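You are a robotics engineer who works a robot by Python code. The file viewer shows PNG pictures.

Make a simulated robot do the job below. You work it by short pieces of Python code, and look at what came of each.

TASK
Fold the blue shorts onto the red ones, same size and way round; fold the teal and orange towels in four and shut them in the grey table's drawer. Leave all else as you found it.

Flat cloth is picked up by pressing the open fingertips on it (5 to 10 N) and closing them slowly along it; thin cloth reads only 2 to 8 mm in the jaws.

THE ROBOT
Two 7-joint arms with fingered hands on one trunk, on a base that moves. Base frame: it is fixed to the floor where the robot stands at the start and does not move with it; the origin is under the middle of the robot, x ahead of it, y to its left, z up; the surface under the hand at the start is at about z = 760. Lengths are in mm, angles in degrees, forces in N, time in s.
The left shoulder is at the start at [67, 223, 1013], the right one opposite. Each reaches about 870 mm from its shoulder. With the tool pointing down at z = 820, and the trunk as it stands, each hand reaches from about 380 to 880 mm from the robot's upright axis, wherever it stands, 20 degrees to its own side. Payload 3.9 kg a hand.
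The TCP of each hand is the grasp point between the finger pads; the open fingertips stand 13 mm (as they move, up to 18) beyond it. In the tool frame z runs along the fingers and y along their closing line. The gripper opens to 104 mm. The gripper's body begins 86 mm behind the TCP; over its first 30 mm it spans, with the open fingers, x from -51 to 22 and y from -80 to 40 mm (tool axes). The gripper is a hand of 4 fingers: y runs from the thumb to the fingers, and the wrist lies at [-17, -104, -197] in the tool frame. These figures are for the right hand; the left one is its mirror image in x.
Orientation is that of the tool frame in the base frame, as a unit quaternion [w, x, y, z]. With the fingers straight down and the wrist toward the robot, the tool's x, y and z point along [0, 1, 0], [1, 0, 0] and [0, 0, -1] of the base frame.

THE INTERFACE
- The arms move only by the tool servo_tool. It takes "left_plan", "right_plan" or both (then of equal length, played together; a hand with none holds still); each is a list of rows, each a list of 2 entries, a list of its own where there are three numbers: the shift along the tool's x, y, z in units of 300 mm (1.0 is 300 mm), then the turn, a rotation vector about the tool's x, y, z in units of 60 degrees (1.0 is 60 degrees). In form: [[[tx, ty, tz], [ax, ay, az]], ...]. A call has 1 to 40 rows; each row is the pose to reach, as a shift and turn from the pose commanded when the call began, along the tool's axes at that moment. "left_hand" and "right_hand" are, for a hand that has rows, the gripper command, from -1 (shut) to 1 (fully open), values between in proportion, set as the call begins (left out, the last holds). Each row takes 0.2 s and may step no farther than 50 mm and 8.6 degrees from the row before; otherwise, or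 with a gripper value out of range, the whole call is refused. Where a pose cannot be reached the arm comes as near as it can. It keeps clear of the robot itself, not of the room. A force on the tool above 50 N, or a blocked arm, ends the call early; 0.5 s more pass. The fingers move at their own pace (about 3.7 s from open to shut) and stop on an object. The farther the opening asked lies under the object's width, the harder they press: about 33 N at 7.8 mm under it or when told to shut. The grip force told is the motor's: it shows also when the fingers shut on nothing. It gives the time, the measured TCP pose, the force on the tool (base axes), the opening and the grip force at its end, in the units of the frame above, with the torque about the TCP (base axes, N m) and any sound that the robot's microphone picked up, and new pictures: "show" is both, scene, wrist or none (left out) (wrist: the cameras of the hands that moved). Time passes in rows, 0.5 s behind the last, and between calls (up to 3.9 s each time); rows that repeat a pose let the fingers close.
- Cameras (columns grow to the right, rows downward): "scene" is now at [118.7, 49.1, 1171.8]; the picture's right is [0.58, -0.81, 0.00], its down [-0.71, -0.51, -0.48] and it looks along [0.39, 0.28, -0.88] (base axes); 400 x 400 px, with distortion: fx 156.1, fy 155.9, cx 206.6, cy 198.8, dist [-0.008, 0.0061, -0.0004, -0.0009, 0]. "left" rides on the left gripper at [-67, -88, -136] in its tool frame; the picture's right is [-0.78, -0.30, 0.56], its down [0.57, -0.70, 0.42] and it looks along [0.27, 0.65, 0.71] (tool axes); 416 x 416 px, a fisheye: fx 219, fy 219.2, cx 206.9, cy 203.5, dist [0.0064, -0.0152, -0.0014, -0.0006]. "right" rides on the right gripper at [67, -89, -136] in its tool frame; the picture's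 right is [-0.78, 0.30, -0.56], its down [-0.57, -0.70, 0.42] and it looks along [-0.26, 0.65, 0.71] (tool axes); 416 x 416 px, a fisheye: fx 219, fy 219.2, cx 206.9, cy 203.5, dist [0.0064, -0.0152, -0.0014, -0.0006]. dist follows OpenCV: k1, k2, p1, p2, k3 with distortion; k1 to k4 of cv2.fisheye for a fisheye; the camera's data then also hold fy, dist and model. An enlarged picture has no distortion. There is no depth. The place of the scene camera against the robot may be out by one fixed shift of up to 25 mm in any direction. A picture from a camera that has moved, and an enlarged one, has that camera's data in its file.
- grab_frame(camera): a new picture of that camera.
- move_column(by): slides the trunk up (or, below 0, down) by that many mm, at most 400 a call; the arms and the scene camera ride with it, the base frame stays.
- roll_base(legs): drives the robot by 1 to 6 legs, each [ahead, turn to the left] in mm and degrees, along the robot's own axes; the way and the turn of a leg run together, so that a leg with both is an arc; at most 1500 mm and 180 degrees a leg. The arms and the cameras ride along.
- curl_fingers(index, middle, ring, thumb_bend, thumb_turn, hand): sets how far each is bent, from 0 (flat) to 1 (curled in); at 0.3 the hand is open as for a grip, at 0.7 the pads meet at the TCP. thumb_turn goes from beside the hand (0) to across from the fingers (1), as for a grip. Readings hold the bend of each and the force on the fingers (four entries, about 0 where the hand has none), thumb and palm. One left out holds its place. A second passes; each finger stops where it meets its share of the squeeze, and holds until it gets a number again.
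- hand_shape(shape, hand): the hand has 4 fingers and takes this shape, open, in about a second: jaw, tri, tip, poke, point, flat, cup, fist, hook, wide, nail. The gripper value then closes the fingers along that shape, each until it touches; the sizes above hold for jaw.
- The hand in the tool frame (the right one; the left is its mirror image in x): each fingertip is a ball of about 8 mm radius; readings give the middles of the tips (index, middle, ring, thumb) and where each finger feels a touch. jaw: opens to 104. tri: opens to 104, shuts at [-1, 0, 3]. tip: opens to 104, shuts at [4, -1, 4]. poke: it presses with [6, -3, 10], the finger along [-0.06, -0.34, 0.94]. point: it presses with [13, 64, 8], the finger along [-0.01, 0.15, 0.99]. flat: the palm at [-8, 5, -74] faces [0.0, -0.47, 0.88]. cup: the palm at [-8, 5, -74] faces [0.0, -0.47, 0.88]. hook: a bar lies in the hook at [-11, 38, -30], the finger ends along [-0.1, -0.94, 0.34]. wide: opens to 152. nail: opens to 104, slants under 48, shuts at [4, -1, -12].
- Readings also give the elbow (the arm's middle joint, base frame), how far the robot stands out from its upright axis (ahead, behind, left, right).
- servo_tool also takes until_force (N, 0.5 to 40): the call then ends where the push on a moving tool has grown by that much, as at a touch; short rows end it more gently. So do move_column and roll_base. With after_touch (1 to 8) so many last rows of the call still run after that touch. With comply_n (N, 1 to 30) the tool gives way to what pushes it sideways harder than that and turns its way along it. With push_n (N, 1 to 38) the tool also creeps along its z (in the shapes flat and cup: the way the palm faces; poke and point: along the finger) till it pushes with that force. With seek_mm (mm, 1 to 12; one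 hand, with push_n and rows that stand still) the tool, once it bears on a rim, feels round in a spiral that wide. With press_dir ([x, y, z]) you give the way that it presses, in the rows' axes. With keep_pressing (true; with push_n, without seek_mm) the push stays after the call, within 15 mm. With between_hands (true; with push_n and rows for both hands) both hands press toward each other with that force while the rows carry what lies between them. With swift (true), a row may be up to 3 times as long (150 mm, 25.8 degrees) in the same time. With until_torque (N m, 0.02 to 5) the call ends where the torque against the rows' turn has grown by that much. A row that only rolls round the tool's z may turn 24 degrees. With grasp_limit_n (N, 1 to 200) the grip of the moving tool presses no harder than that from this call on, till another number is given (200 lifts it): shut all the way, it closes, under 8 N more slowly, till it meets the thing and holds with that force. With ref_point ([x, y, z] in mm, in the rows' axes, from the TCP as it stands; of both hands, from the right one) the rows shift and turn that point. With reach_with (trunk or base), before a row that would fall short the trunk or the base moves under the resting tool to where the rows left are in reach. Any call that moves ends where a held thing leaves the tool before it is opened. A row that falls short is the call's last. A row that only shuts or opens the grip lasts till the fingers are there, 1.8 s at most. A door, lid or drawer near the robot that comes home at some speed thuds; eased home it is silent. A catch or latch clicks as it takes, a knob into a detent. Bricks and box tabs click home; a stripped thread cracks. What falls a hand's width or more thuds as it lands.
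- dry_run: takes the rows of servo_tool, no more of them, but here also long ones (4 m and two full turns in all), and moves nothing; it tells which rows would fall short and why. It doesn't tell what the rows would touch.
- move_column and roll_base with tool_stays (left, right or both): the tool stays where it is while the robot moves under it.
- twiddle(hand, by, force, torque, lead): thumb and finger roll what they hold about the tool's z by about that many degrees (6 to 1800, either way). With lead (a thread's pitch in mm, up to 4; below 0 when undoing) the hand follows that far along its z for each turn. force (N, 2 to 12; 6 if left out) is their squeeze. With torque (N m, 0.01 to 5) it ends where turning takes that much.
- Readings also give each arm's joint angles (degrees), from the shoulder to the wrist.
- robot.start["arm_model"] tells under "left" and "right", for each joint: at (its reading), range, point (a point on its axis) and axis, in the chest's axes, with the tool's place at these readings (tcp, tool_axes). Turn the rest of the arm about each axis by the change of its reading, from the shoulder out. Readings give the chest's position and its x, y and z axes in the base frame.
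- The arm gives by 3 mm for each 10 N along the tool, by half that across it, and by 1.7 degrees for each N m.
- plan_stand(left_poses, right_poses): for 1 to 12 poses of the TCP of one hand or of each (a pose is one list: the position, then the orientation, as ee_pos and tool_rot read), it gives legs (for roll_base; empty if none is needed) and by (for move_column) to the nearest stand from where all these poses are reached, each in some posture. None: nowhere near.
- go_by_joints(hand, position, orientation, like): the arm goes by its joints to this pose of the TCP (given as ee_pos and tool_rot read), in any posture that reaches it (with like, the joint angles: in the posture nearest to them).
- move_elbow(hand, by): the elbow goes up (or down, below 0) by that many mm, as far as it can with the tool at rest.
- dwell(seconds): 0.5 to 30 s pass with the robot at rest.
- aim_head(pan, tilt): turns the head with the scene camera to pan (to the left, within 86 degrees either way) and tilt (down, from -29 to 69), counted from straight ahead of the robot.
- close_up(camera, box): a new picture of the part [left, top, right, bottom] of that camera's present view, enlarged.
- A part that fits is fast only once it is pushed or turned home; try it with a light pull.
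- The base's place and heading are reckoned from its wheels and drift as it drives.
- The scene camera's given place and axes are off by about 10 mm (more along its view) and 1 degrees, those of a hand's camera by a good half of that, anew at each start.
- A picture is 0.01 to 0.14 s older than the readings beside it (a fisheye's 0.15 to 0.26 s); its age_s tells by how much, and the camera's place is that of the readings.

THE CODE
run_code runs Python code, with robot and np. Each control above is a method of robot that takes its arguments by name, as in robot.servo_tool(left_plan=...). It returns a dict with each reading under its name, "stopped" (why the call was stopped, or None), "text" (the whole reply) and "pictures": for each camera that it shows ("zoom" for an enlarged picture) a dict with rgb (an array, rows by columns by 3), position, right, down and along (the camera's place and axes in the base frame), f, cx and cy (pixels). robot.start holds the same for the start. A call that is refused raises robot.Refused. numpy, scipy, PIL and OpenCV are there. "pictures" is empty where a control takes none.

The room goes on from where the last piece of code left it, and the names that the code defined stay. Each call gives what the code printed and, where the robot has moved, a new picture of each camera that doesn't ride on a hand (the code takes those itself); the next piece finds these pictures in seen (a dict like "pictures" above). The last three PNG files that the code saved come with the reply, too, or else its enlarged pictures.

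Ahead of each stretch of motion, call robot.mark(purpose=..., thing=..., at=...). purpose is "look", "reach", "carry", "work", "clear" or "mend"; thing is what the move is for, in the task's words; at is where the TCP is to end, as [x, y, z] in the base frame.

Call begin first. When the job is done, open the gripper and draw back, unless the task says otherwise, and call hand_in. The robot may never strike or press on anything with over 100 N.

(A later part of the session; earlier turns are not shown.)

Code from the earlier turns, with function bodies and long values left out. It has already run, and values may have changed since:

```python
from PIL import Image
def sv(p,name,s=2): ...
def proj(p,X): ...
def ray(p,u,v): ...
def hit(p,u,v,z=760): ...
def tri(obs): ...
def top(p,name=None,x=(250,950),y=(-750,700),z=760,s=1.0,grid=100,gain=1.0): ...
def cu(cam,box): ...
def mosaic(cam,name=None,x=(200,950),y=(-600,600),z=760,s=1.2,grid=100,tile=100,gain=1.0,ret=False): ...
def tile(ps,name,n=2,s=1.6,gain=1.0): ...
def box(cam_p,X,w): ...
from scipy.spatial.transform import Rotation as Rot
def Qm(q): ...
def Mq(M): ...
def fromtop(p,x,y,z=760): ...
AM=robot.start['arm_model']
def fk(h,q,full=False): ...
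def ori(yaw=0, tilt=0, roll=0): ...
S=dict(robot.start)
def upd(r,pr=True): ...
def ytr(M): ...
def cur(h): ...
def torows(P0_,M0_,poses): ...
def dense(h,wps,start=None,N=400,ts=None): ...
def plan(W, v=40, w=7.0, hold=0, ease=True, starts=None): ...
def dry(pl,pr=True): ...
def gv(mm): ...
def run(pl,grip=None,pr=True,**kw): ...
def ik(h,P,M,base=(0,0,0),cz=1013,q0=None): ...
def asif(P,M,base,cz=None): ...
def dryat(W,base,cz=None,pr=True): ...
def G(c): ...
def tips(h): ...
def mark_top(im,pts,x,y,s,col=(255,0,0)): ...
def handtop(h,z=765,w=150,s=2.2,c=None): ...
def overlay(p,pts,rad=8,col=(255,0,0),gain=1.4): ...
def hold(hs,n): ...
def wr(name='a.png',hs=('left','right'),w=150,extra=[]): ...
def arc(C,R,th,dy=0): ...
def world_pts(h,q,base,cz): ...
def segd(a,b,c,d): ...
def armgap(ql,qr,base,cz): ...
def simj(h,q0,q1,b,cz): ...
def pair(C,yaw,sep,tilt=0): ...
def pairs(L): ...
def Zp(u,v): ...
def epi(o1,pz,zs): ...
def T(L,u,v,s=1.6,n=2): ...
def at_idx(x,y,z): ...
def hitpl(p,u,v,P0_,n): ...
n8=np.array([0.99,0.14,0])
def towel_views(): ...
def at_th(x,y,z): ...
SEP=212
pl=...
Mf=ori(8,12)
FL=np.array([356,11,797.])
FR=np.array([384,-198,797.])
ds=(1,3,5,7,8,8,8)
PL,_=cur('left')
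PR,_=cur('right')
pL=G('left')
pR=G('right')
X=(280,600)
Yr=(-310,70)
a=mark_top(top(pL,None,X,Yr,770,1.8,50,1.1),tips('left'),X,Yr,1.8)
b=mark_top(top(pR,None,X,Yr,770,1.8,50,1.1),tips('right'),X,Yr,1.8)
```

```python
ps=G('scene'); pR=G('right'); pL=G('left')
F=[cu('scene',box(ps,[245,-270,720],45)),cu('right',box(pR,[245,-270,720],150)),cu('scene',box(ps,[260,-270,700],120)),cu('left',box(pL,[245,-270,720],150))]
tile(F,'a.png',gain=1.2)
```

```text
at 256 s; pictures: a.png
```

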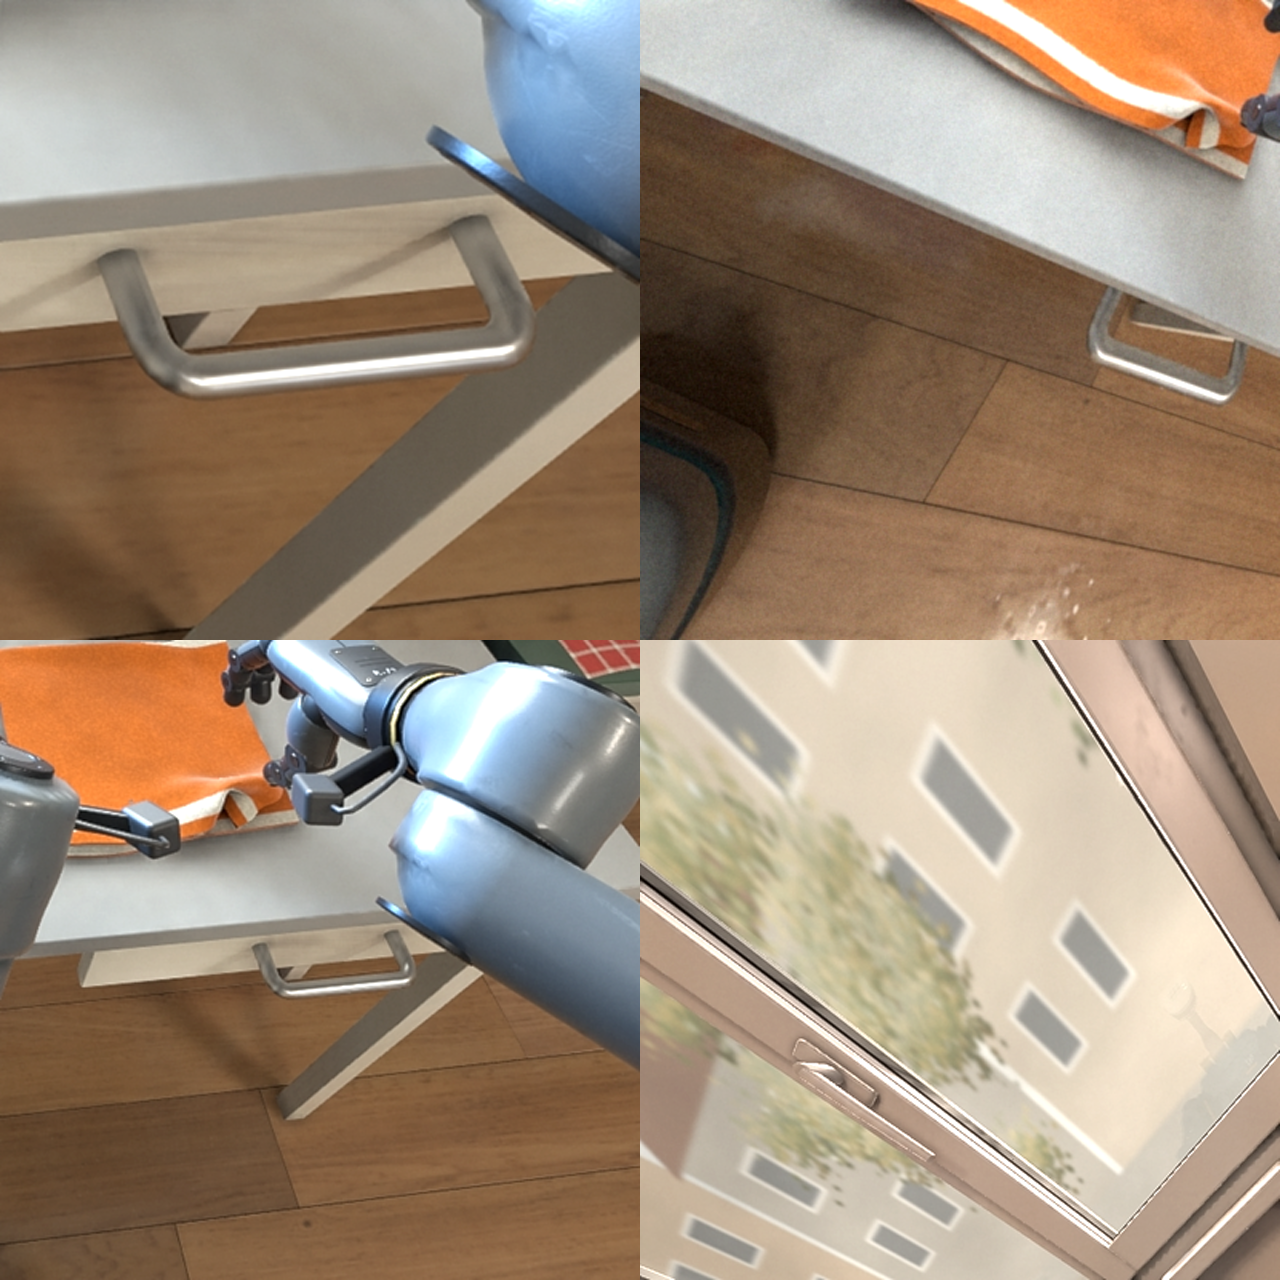

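```python
p=G('scene'); sv(p,'s.png',2.5)
print(S.keys())
```

```text
dict_keys(['stopped', 'text', 'time', 'left_ee_pos', 'left_tool_rot', 'left_contact_force', 'left_ft_torque', 'left_opening', 'left_grasp_force', 'left_shape', 'left_bend', 'left_finger forces', 'left_fingertips', 'left_joint angles', 'left_elbow', 'right_ee_pos', 'right_tool_rot', 'right_contact_force', 'right_ft_torque', 'right_opening', 'right_grasp_force', 'right_shape', 'right_bend', 'right_finger forces', 'right_fingertips', 'right_joint angles', 'right_elbow', 'trunk travel left (down, up)', 'robot x, y, heading', 'stands out', 'chest position', 'chest axes', 'head pan, tilt', 'pictures', 'arm_model', '2.41 times; it has an f, cx and cy of its own', "left joints allow a turn about the tool's z of", "right joints allow a turn about the tool's z of", 'left_mean force', 'right_mean force'])
at 256 s; pictures: s.png
```

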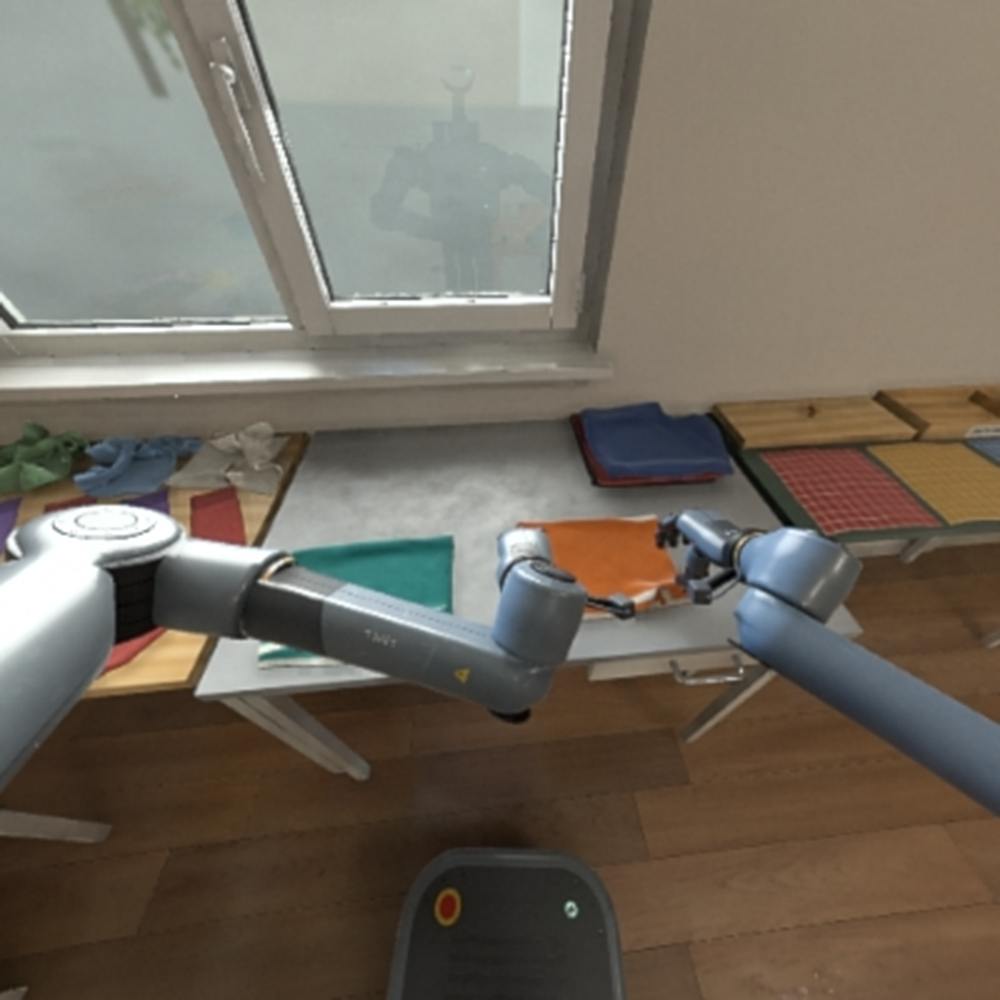

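```python
Xl,e=tri([T(F,185,377),T(F,1100,352)]);Xr,e2=tri([T(F,518,345),T(F,1228,393)]);print(Xl,e,Xr,e2)
def chk(base,cz):
    out=[]
    q=None
    for P,M in [((240,-275,800),ori(4,30)),((240,-275,712),ori(4,30)),((120,-283,712),ori(4,30)),((-20,-293,712),ori(4,30))]:
        q,e=ik('right',P,M,base,cz,q); out.append((round(e,1),np.round(q).astype(int).tolist()))
    q=None
    for P,M in [((375,200,880),ori(-50,12)),((375,285,778),ori(-83,12)),((375,285,960),ori(-83,12)),((130,-120,900),ori(-86,12)),((130,-270,690),ori(-86,0)),((130,-400,860),ori(-86,12)),((445,-110,778),ori(-83,12)),((445,-110,960),ori(-83,12))]:
        q,e=ik('left',P,M,base,cz,q); out.append((round(e,1),np.round(q).astype(int).tolist()))
    print(base,cz)
    for o in out: print('  ',o)
print(np.array(AM['left']['range']).tolist(),np.array(AM['right']['range']).tolist())
chk((-262,85,-43),1164); chk((-350,44,-1),1164); chk((-300,60,-22),1164)
```

```text
[ 271.7 -274.5  603.3] [1.9095190247262341, 1.9095190247262233] [ 288.6 -406.2  582. ] [4.5239879389383955, 4.523987938938294]
[[-66.0, 170.0], [-23.0, 147.0], [-147.0, 147.0], [2.0, 144.0], [-164.0, 164.0], [-115.0, 115.0], [-172.0, 172.0]] [[-66.0, 170.0], [-23.0, 147.0], [-147.0, 147.0], [2.0, 144.0], [-164.0, 164.0], [-115.0, 115.0], [-172.0, 172.0]]
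(-262, 85, -43) 1164
   (0.0, [31, 26, -56, 88, 14, -20, 28])
   (0.0, [28, 18, -56, 72, 12, -8, 23])
   (0.0, [12, 35, -53, 95, 8, -8, 24])
   (0.0, [-8, 52, -46, 110, 6, 1, 23])
   (0.0, [84, 135, -135, 119, 15, 10, 63])
   (0.0, [62, 104, -140, 83, 36, 57, 29])
   (0.0, [56, 130, -109, 92, 5, 62, 60])
   (0.1, [84, 94, -122, 142, -6, -20, 87])
   (0.0, [72, 40, -116, 92, 9, -21, 90])
   (0.0, [90, 37, -112, 92, 21, -20, 91])
   (0.0, [65, 69, -111, 72, 23, 24, 64])
   (0.0, [96, 84, -127, 83, 1, 30, 93])
(-350, 44, -1) 1164
   (0.0, [-6, 41, -19, 104, -5, -23, 46])
   (0.0, [-5, 28, -17, 88, -12, -11, 41])
   (0.0, [-27, 28, -12, 104, -17, -7, 40])
   (0.0, [-52, 23, -6, 114, -19, 7, 35])
   (0.1, [49, 45, -40, 75, 83, -50, -27])
   (32.6, [61, 28, -23, 21, 91, -75, -95])
   (7.3, [76, 33, -22, 21, 91, -92, -84])
   (0.0, [36, 9, -40, 103, 54, -74, -22])
   (6.5, [68, -21, -85, 29, 92, -33, -32])
   (22.8, [88, -21, -84, 37, 100, -26, -18])
   (94.8, [71, -2, -44, 21, 91, -38, -69])
   (65.3, [86, 2, -39, 21, 91, -53, -60])
(-300, 60, -22) 1164
   (0.0, [13, 36, -39, 99, 1, -23, 39])
   (0.0, [10, 26, -37, 83, -5, -11, 34])
   (0.0, [-10, 34, -32, 102, -9, -9, 34])
   (0.0, [-36, 40, -23, 114, -12, 3, 31])
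   (0.0, [64, 98, -101, 100, 0, 13, 87])
   (0.0, [52, 77, -103, 55, 6, 60, 56])
   (0.0, [68, 96, -98, 70, -10, 66, 76])
   (0.2, [99, 64, -123, 117, -36, -2, 128])
   (0.0, [82, 12, -126, 62, -23, 4, 131])
   (0.0, [96, 8, -117, 58, -18, 8, 135])
   (8.8, [72, 21, -145, 18, 44, 49, 76])
   (0.0, [100, 37, -145, 50, 36, 47, 83])
at 256 s; pictures: none, as the robot has not moved
```

```python
p=G('scene'); F0=[cu('scene',box(p,[245,-275,705],70)),cu('scene',box(p,[262,-275,715],130))]
robot.mark(purpose='reach',thing="the grey table's drawer",at=[-35,-456,853])
r=upd(robot.roll_base(legs=[[-125,-42]]))
p=G('scene'); sv(p,'s.png',2.5)
F1=[cu('scene',box(p,[245,-275,705],70)),G('left'),G('right')]
tile([F0[0]]+F1,'a.png')
```

```text
t 259.1 stopped None base [-261.1, 85.3, -43.5] chest z 1164.0
  left [88.0, -270.2, 853.7] ytr [-34.5  12.2  -0.3] F [0.0, 0.1, 0.1] open 43.3 grip 0.1 ff [0.0, 0.0, 0.0, 0.0, 0.0, 0.1] q [64, 37, -91, 119, 15, -94, 112] elb [207, 86, 1077]
  right [-40.1, -455.5, 853.4] ytr [-34.3  12.1   0.1] F [0.3, 0.5, 0.4] open 42.4 grip 0.1 ff [0.1, 0.1, 0.0, 0.1, 0.0, 0.0] q [2, 63, -29, 127, 17, -50, 51] elb [-513, -331, 1023]
at 259 s; pictures: scene, s.png, a.png
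```

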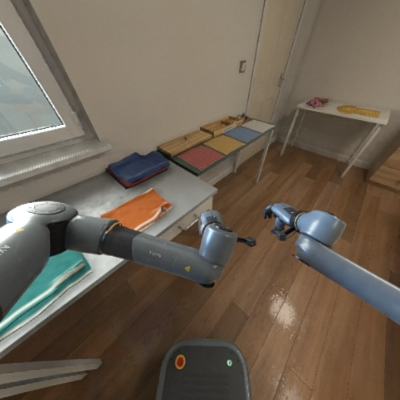

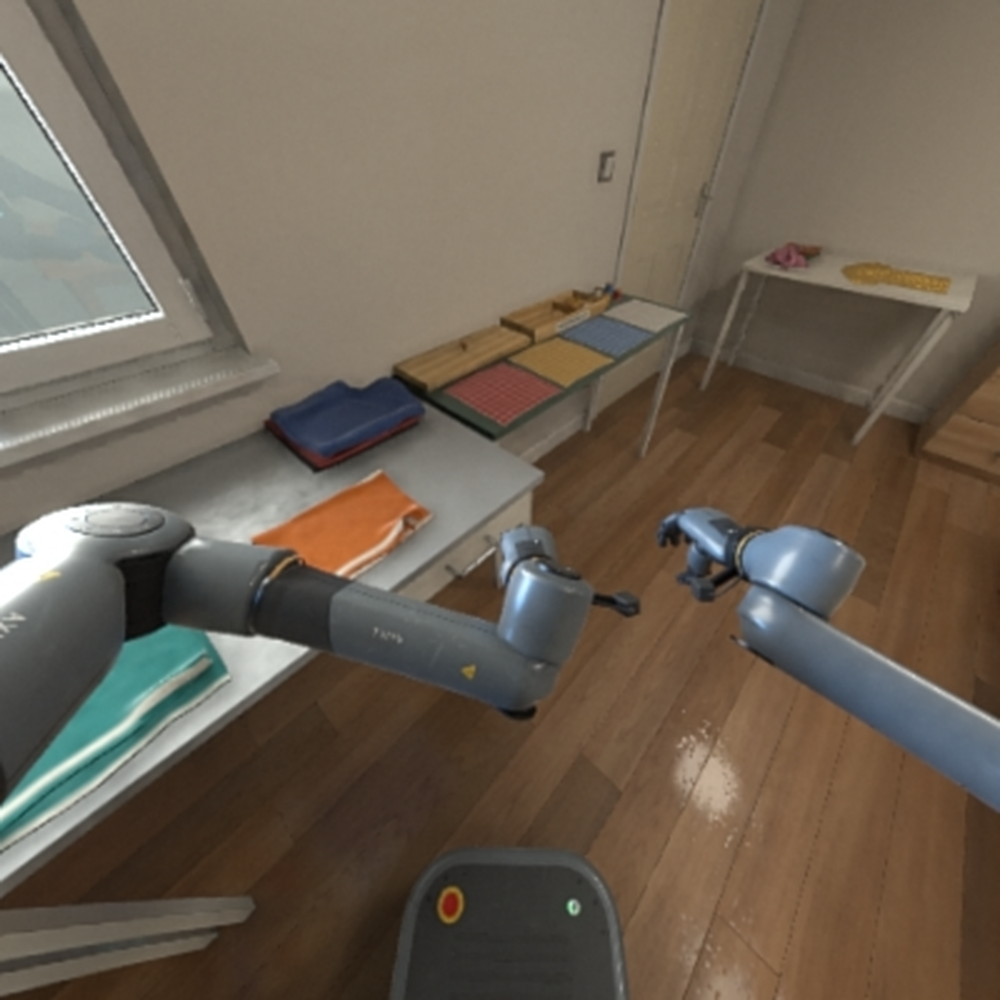

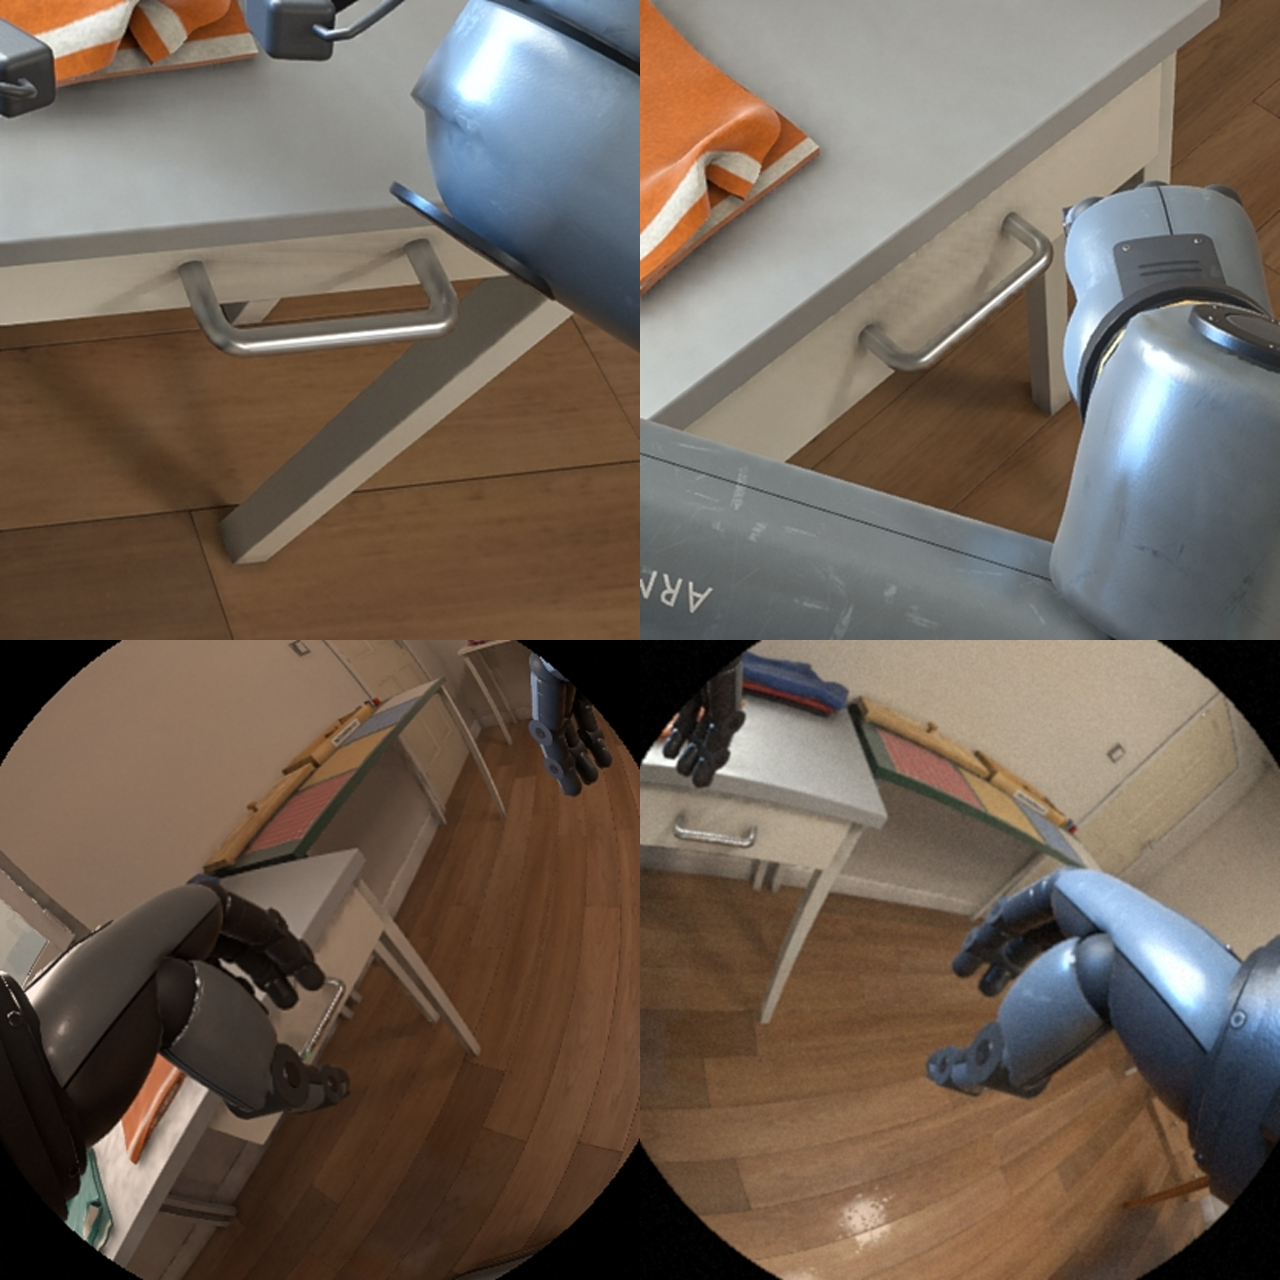

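```python
pl_,pr_=G('left'),G('right'); ps=G('scene')
Hc=[235,-275,700]
H=[cu('scene',box(ps,Hc,50)),cu('left',box(pl_,Hc,100)),cu('right',[10,80,110,180]),cu('right',[0,40,190,230])]
tile(H,'a.png',gain=1.2)
print(proj(pr_,Hc),proj(pl_,Hc))
```

```text
[ 31.4 129.3] [210.7 256. ]
at 259 s; pictures: a.png
```

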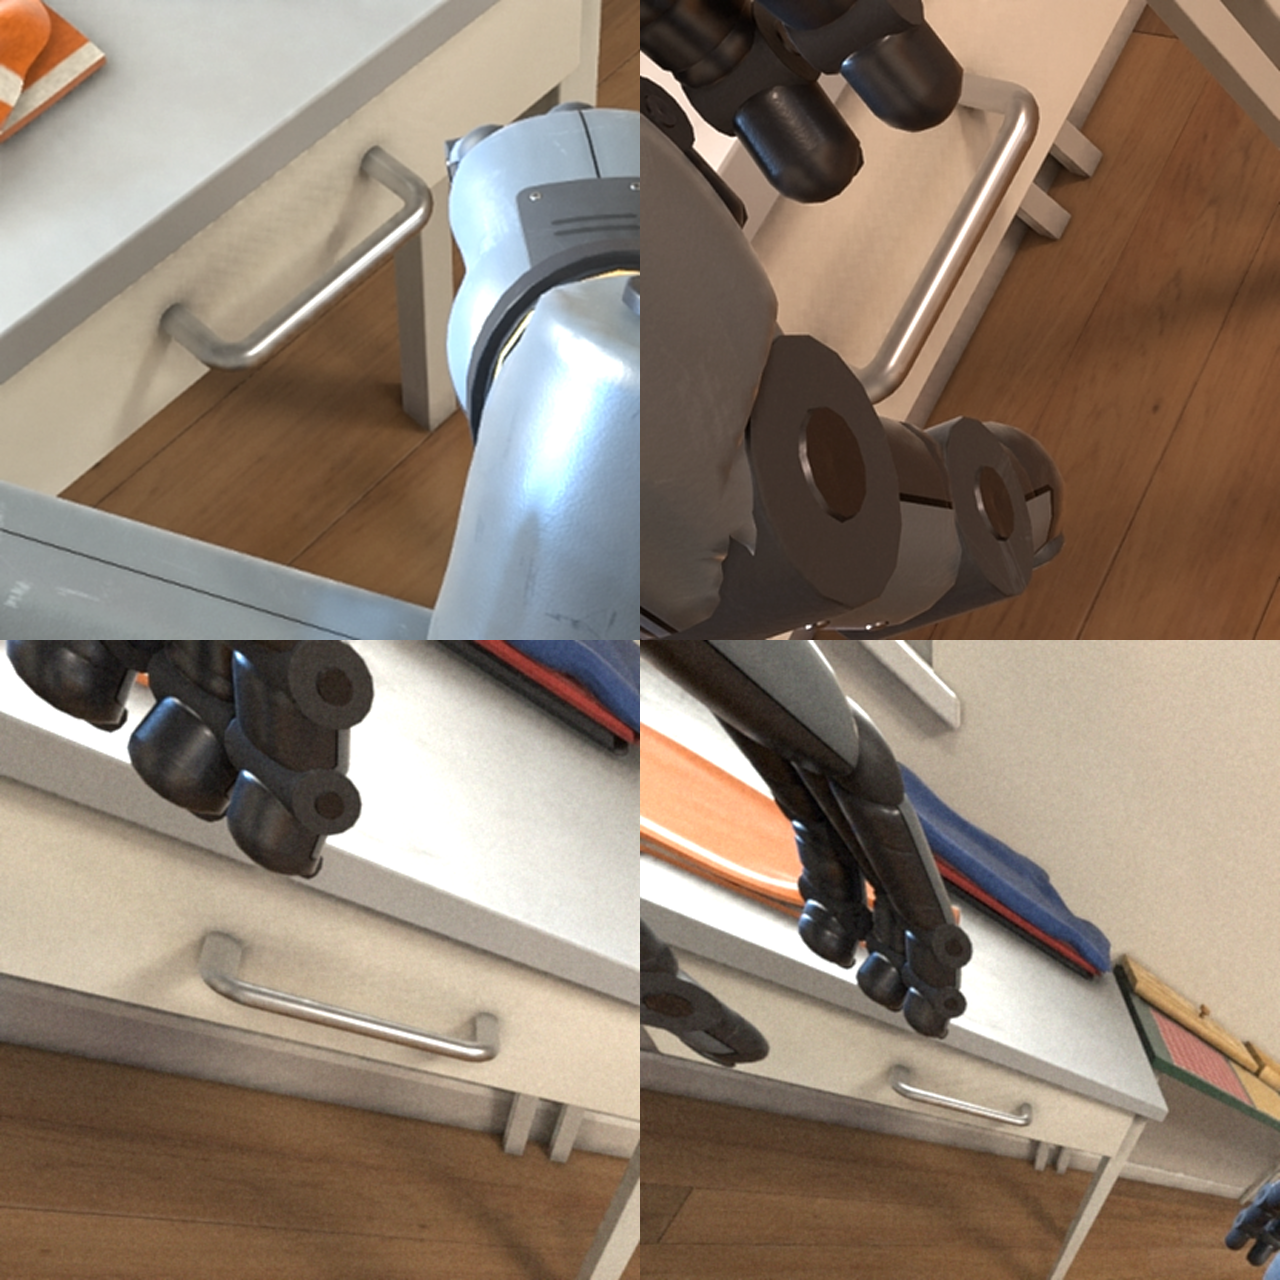

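```python
for nm,o in dict(L=[(232,363),(880,390),(218,982)],R=[(425,203),(1027,98),(487,1054)]).items():
    ob=[T(H,*a) for a in o]
    print(nm,tri(ob),'hands',tri(ob[1:]),'s+r',tri([ob[0],ob[2]]))
print('roots',tri([T(H,172,317),T(H,222,947)]),tri([T(H,372,160),T(H,485,1022)]))
# table top edge in right cam and scene
for a in [(0,735),(350,862),(635,968)]: print('edge r',hit(*T(H,*a),762))
for a in [(0,340),(280,140),(450,20)]: print('edge s',hit(*T(H,*a),762))
# corner of table
print(hit(*T(H,1166,1106),762))
```

```text
L (array([ 255.4, -244.3,  685.9]), [3.8309855647197733, 5.503655774971139, 7.333865374411269]) hands (array([ 298.7, -238.3,  651.1]), [4.32875919539619, 4.32875919539629]) s+r (array([ 257.4, -247.4,  683.2]), [5.02412543242449, 5.024125432424563])
R (array([ 258.8, -348. ,  693.6]), [4.512913973407752, 7.631772600070665, 8.042757223626715]) hands (array([ 323.1, -358.1,  643.2]), [2.8633057435920017, 2.863305743592094]) s+r (array([ 259.6, -352.4,  690.3]), [5.124560882016951, 5.12456088201683])
roots (array([ 291.6, -242.8,  680.3]), [3.330127879074039, 3.330127879073897]) (array([ 291.6, -350.3,  690.2]), [3.976324696585142, 3.976324696584959])
edge r [ 262.4 -202.3  762. ]
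edge r [ 281.3 -290.8  762. ]
edge r [ 305.9 -420.5  762. ]
edge s [ 269.1 -164.3  762. ]
edge s [ 272.8 -292.1  762. ]
edge s [ 274.8 -381.3  762. ]
[ 331.4 -530.8  762. ]
at 259 s; pictures: none, as the robot has not moved
```

```python
B=np.array([257,-298,688.]); Mh=ori(3,45)
pre=B-Mh[:,2]*95+Mh[:,0]*9
W={'left':[((210,-20,890),ori(-52,12)),((372,280,875),ori(-83,12))],'right':[((90,-365,815),ori(-12,30)),(pre,Mh)]}
pl=plan(W,v=42,w=7); print(len(pl['left']),pre); dry(pl)
for h in pl:
    q=None
    for P,M in pl[h][::3]+[pl[h][-1]]:
        q,e=ik(h,P,M,(-261.1,85.3,-43.5),1164,q); print(h,np.round(P),np.round(q),round(e,1))
```

```text
17 [ 189.4 -292.5  755.2]
left hand would fall short: row 7, 8, 9, 10, 11, 12, 13, 14, 15, 16, 17 (row 7: the arm would meet the robot's body; short by 36.0 mm and 2.0 degrees; another posture of the arm reaches the last pose; with reach_with the robot looks for a place from which the rows are in reach)
left fingertips at the last pose, as now bent (base frame): [[366.0, 249.0, 877.0], [386.0, 252.0, 877.0], [407.0, 256.0, 881.0], [368.0, 310.0, 866.0]]
right fingertips at the last pose, as now bent (base frame): [[213.0, -281.0, 774.0], [215.0, -302.0, 774.0], [213.0, -323.0, 775.0], [170.0, -293.0, 731.0]]
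left [  96. -253.  858.] [ 63.  41. -92. 123.  13. -93. 112.] 0.0
left [ 147. -147.  879.] [ 42.  68. -78. 142.   2. -80.  96.] 0.1
left [199. -41. 890.] [-64. 117.  22. 142. -10. -40. 114.] 4.4
left [254.  65. 890.] [-64.  77.  25. 142.  37. -21.  34.] 7.8
left [310. 170. 886.] [-51.  54.  41. 128.  98. -51. -39.] 0.0
left [364. 266. 877.] [-40.  56.  44. 102. 112. -73. -65.] 0.0
left [372. 280. 875.] [-38.  58.  44.  97. 113. -76. -68.] 0.0
right [ -30. -448.  851.] [  3.  62. -30. 127.  15. -49.  51.] 0.0
right [  30. -407.  836.] [  6.  52. -37. 121.   6. -40.  47.] 0.0
right [  81. -371.  819.] [  8.  44. -42. 113.  -0. -27.  42.] 0.0
right [ 123. -341.  800.] [  9.  36. -44. 104.  -4. -17.  38.] 0.0
right [ 159. -315.  779.] [ 11.  28. -45.  93.  -5.  -6.  34.] 0.0
right [ 186. -295.  758.] [ 14.  22. -46.  83.  -4.   6.  30.] 0.0
right [ 189. -293.  755.] [ 14.  22. -47.  81.  -4.   7.  29.] 0.0
at 259 s; pictures: scene
```

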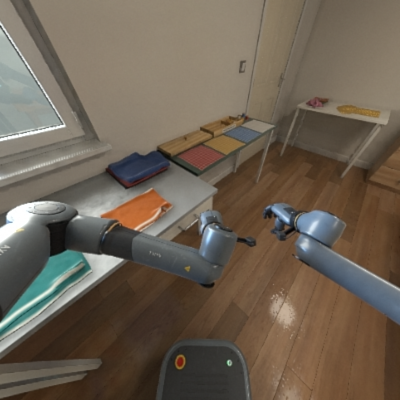

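```python
seq=[((300,-170,885),ori(-42,12)),((410,40,890),ori(-62,12)),((375,280,875),ori(-83,12)),((375,285,778),ori(-83,12)),((375,285,950),ori(-83,12)),((400,60,950),ori(-83,12)),((300,-150,950),ori(-85,12)),((160,-300,930),ori(-86,12)),((150,-380,820),ori(-86,12)),((150,-290,690),ori(-86,12)),((170,-270,850),ori(-86,12)),((445,-110,860),ori(-83,12)),((445,-110,778),ori(-83,12)),((445,-110,950),ori(-83,12)),((160,-220,930),ori(-86,12)),((150,-200,820),ori(-86,12)),((150,-270,690),ori(-86,12))]
for cz in (1164,1230):
    dryat({'left':seq},(-261.1,85.3,-43.5),cz)
    q=None;P0,M0_=cur('left')
    for P,M in seq:
        for s in (0.25,0.5,0.75,1):
            Pi=P0+(np.array(P)-P0)*s; Mi=M0_@Rot.from_rotvec(Rot.from_matrix(M0_.T@M).as_rotvec()*s).as_matrix()
            q,e=ik('left',Pi,Mi,(-261.1,85.3,-43.5),cz,q)
        P0,M0_=np.array(P,float),M
        print('  ',P,np.round(q),round(e,1))
```

```text
(-261.1, 85.3, -43.5) 1164 every row is in reach
   (300, -170, 885) [ 62.  79. -89. 124.  16. -53.  96.] 0.0
   (410, 40, 890) [ 50. 111. -91. 114.  27.   5.  64.] 0.1
   (375, 280, 875) [  39.  121. -106.   92.   21.   57.   44.] 0.0
   (375, 285, 778) [  35.  106. -111.   84.   33.   56.   32.] 0.0
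   (375, 285, 950) [ 37. 130. -98.  94.  16.  62.  53.] 0.0
   (400, 60, 950) [ 42. 114. -77. 101.  -3.  37.  83.] 0.0
   (300, -150, 950) [ 66.  91. -83. 104. -54.  23. 141.] 0.0
   (160, -300, 930) [ 118.   51. -138.  104.  -45.   -6.  170.] 0.0
   (150, -380, 820) [ 100.   31. -132.   79.  -43.   -8.  169.] 0.0
   (150, -290, 690) [  84.   32. -136.   79.  -52.  -22.  169.] 0.0
   (170, -270, 850) [ 107.   50. -139.  102.  -49.  -14.  168.] 0.0
   (445, -110, 860) [ 51.  77. -77.  72. -26.  31. 102.] 0.0
   (445, -110, 778) [ 44.  67. -74.  63. -22.  30.  92.] 0.0
   (445, -110, 950) [ 61.  85. -79.  77. -32.  37. 114.] 0.0
   (160, -220, 930) [ 121.   65. -145.  118.  -42.  -10.  156.] 0.1
   (150, -200, 820) [ 103.   57. -144.  113.  -47.  -23.  156.] 0.0
   (150, -270, 690) [  82.   36. -134.   83.  -51.  -23.  163.] 0.0
(-261.1, 85.3, -43.5) 1230 every row is in reach
   (300, -170, 885) [ 60.  73. -96. 116.   6. -50. 105.] 0.0
   (410, 40, 890) [ -3.  94. -36.  99. -15.   9.  96.] 0.0
   (375, 280, 875) [-48.  84.   3.  76. -13.  56.  63.] 0.0
   (375, 285, 778) [-26.  73. -17.  61. -19.  58.  57.] 0.0
   (375, 285, 950) [-63.  82.  26.  80. -20.  60.  72.] 0.0
   (400, 60, 950) [-14.  95. -17.  91. -23.  37.  92.] 0.0
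   (300, -150, 950) [ 36.  80. -52.  99. -72.  27. 146.] 0.0
   (160, -300, 930) [ 110.   45. -139.   99.  -46.  -13.  170.] 0.0
   (150, -380, 820) [  89.   27. -129.   70.  -48.   -9.  170.] 0.0
   (150, -290, 690) [  69.   29. -125.   64.  -65.  -17.  170.] 0.0
   (170, -270, 850) [  94.   47. -134.   95.  -49.  -17.  161.] 0.0
   (445, -110, 860) [ 40.  68. -66.  63. -32.  32.  99.] 0.0
   (445, -110, 778) [ 36.  55. -64.  49. -28.  34.  86.] 0.0
   (445, -110, 950) [ 48.  78. -68.  72. -36.  35. 110.] 0.0
   (160, -220, 930) [ 105.   63. -138.  114.  -38.  -16.  145.] 0.0
   (150, -200, 820) [  86.   55. -134.  105.  -48.  -24.  148.] 0.0
   (150, -270, 690) [  66.   33. -122.   68.  -63.  -18.  164.] 0.0
at 259 s; pictures: scene
```

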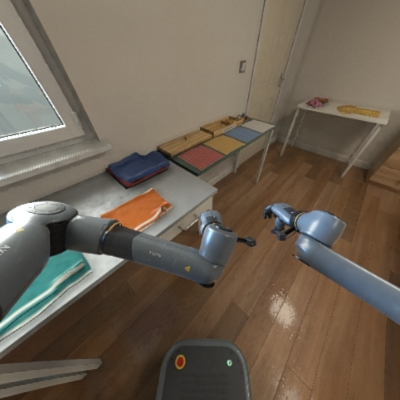

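```python
W={'left':[((295,-165,885),ori(-43,12)),((405,40,890),ori(-62,12)),((375,280,870),ori(-83,12))],'right':[((35,-402,835),ori(-22,22)),((115,-345,800),ori(-9,34)),(pre,Mh)]}
pl=plan(W,v=42,w=7); print(len(pl['left'])); d=dry(pl)
if 'every row' in d['text']:
    robot.mark(purpose='reach',thing="the handle of the grey table's drawer",at=pre.tolist())
    run(pl,grip={'left':gv(80),'right':gv(24)})
    r=upd(robot.aim_head(pan=22,tilt=50),False)
    p=G('right'); ps=G('scene')
    H2=[cu('right',box(p,B,130)),cu('right',box(p,(B+pre)/2,240)),cu('scene',box(ps,B,70)),G('left')]
    tile(H2,'a.png',gain=1.2)
```

```text
19
every row is in reach
left fingertips at the last pose, as now bent (base frame): [[369.0, 250.0, 872.0], [389.0, 252.0, 872.0], [410.0, 256.0, 876.0], [371.0, 310.0, 861.0]]
right fingertips at the last pose, as now bent (base frame): [[213.0, -281.0, 774.0], [215.0, -302.0, 774.0], [213.0, -323.0, 775.0], [170.0, -293.0, 731.0]]
t 264.6 stopped None base [-261.4, 85.5, -43.6] chest z 1163.0
  left [374.8, 280.5, 870.0] ytr [-83.   11.8  -0. ] F [0.4, 0.1, 0.2] open 81.5 grip 0.1 ff [0.0, 0.1, 0.1, 0.1, 0.1, 0.0] q [-7, 122, -67, 94, 35, 59, 37] elb [131, 380, 1290]
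  right [190.4, -291.9, 755.4] ytr [ 2.7 45.   0.2] F [0.1, 0.9, 0.6] open 24.9 grip 0.1 ff [0.0, 0.0, 0.0, 0.0, 0.0, 0.1] q [14, 21, -46, 80, -6, 7, 31] elb [-352, -248, 900]
  | left joints allow a turn about the tool's z of: [360.0, -60.0] | right joints allow a turn about the tool's z of: [30.0, -300.0]
at 266 s; pictures: scene, a.png
```

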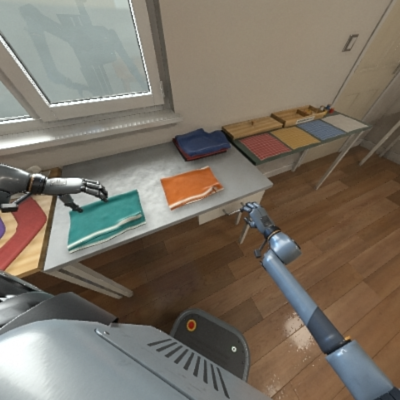

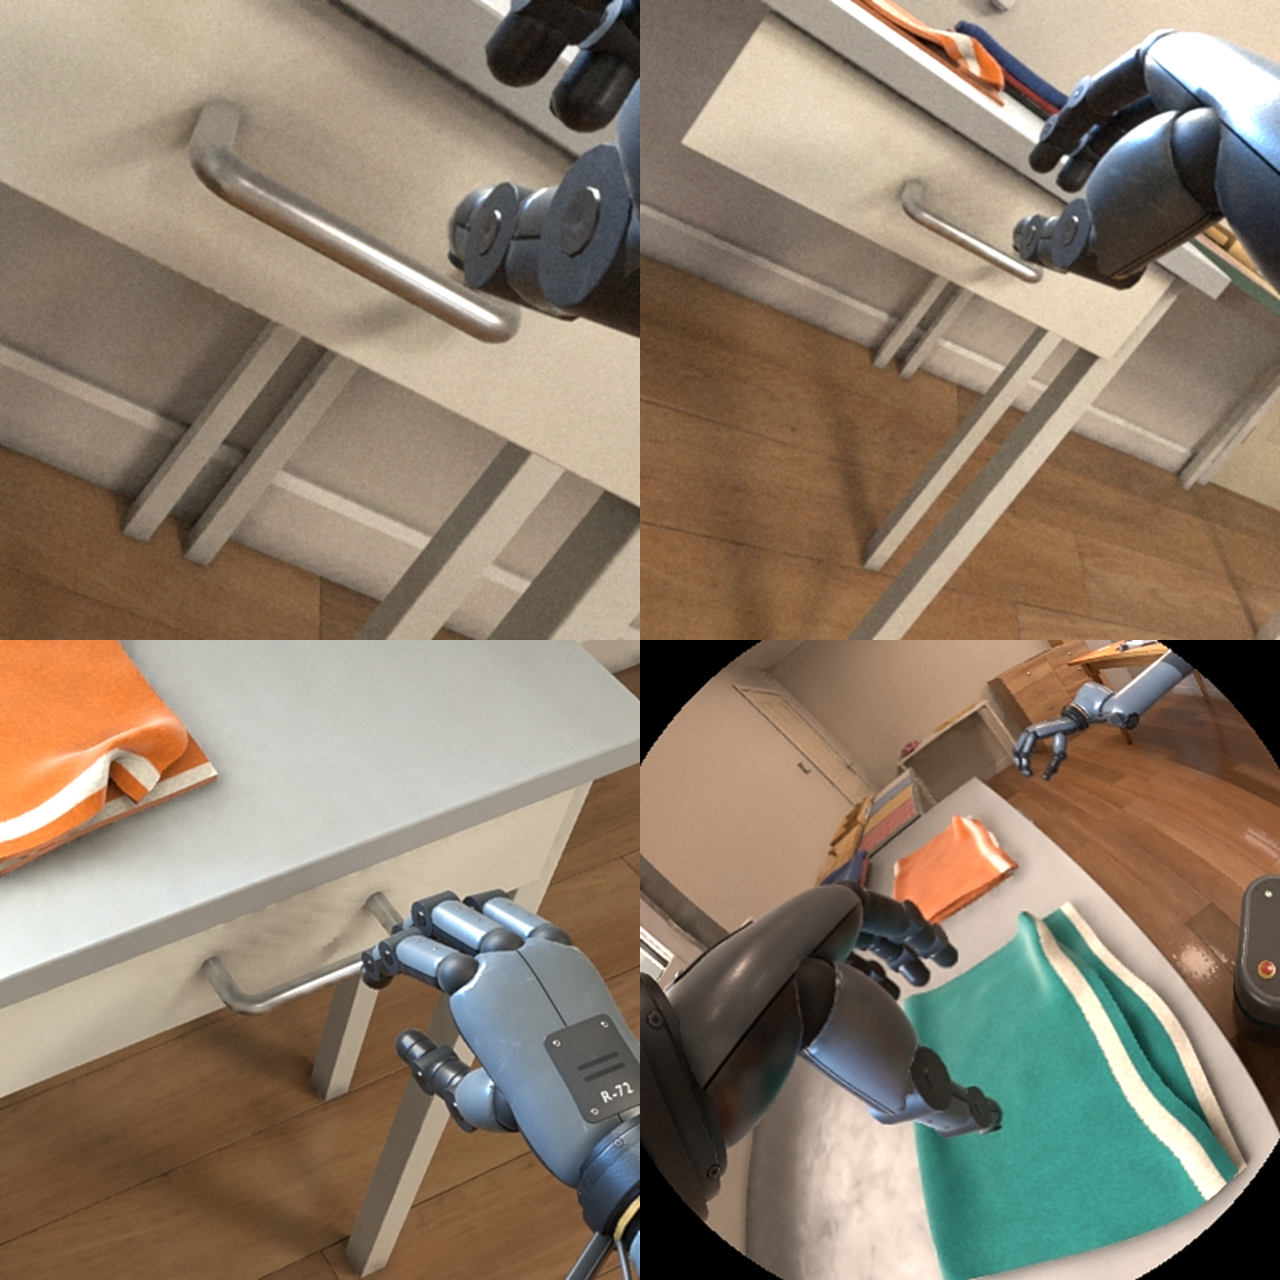

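```python
print('L rr',tri([T(H2,205,165),T(H,218,982)]),'R rr',tri([T(H2,505,330),T(H,487,1054)]))
print('L rs',tri([T(H2,205,165),T(H2,238,1008)]),'root rs',tri([T(H2,222,120),T(H2,210,968)]),'root rr',tri([T(H2,222,120),T(H,222,947)]))
tp=tips('right'); print(tp)
o=[overlay(H2[2],tp,gain=1.2),overlay(H2[1],tp,gain=1.1)]
tile(o,'a.png')
print('drawer corners rr', tri([T(H2,682,143),T(H,645,1057)]))
```

```text
L rr (array([ 264.1, -248.4,  684.4]), [1.758272529439841, 1.7582725294398738]) R rr (array([ 273.3, -355.8,  686.1]), [1.5144026404489657, 1.5144026404488633])
L rs (array([ 242.9, -242.6,  693.2]), [3.7402995342171246, 3.7402995342171317]) root rs (array([ 272.5, -240. ,  694.1]), [4.159985080198442, 4.159985080198441]) root rr (array([ 284.6, -245.7,  690.1]), [1.8418470794403972, 1.841847079440237])
[[ 206.6 -282.6  766.1]
 [ 208.5 -301.9  766.4]
 [ 206.8 -321.7  768.5]
 [ 177.9 -293.   738.3]]
drawer corners rr (array([ 229.4, -136. ,  668.2]), [0.7690764839227937, 0.7690764839228108])
at 266 s; pictures: a.png
```

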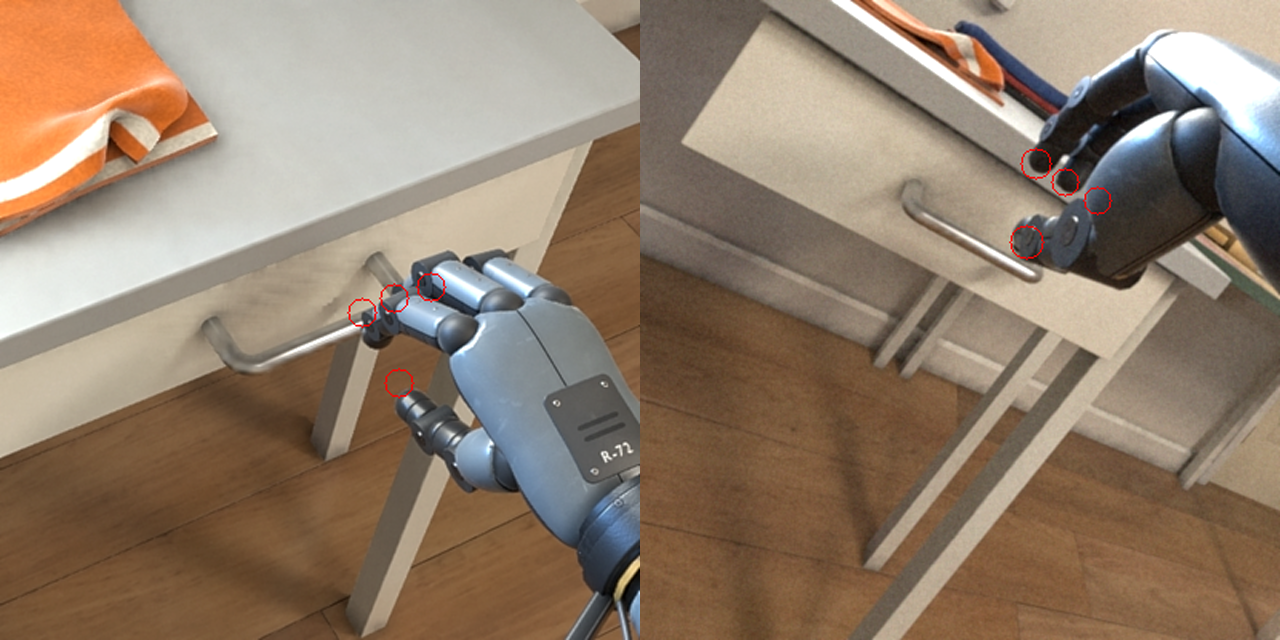

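```python
def shifted(p,Xtrue,u,v):
    # shift camera so that Xtrue projects to (u,v)
    d=ray(p,u,v); o=np.asarray(p['position'],float); w=np.asarray(Xtrue)-o; q=dict(p); q['position']=o+(w-d*(w@d)); return q
ps2=shifted(H2[2],tp[3],*T(H2,411,406+640)[1:]); print(ps2['position']-np.array(H2[2]['position']))
ps3=shifted(H2[2],tp[0],*T(H2,377,335+640)[1:]); print(ps3['position']-np.array(H2[2]['position']))
for ps_ in (ps2,ps3):
    print('L',tri([T(H2,205,165),(ps_,)+T(H2,238,1008)[1:]]),'root',tri([T(H2,222,120),(ps_,)+T(H2,210,968)[1:]]))
print(H2[0]['position'],H[2]['position'],H2[2]['position'])
```

```text
[11.9  0.9  5.4]
[11.8  2.8  5.1]
L (array([ 261.6, -245. ,  685.8]), [2.157394936215957, 2.1573949362159714]) root (array([ 291.2, -242.1,  687.6]), [2.6612029388797627, 2.661202938879656])
L (array([ 262. , -244.2,  685.1]), [3.085542607620741, 3.085542607620738]) root (array([ 291.7, -241.3,  687. ]), [3.5912813845149003, 3.5912813845148484])
[  27.5 -233.9  789.9] [ -98.4 -336.5  968.4] [-131.1   14.5 1340.6]
at 266 s; pictures: none, as the robot has not moved
```

```python
B=np.array([266,-300,685.5]); Mh=ori(4.5,47)
Gp=B+Mh[:,2]*3+Mh[:,0]*9
robot.mark(purpose='reach',thing="the handle of the grey table's drawer",at=Gp.tolist())
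run(plan({'right':[(Gp-Mh[:,2]*30,Mh)]},v=28))
p=G('right'); ps=G('scene')
H3=[cu('right',box(p,B,130)),cu('scene',box(ps,B,45))]
tp=tips('right'); bar=[B+Mh[:,0]*s for s in(-54,0,54)]
tile(H3+[overlay(overlay(x,tp,gain=1),bar,5,(0,255,0),1) for x in H3],'a.png',gain=1.2)
```

```text
t 267.0 stopped None base [-261.4, 85.5, -43.6] chest z 1163.0
  left [375.0, 280.6, 870.0] ytr [-83.   11.8  -0. ] F [0.0, 0.1, 0.0] open 81.5 grip 0.0 ff [0.1, 0.0, 0.0, 0.0, 0.0, 0.1] q [-7, 122, -67, 94, 35, 59, 37] elb [131, 380, 1290]
  right [246.2, -292.5, 703.6] ytr [ 4.8 47.2 -0.3] F [0.5, 1.2, 0.8] open 24.9 grip 0.0 ff [0.0, 0.0, 0.0, 0.1, 0.0, 0.0] q [25, 8, -46, 52, -1, 22, 24] elb [-267, -229, 908]
  | right joints allow a turn about the tool's z of: [20.0, -240.0]
at 267 s; pictures: scene, a.png
```

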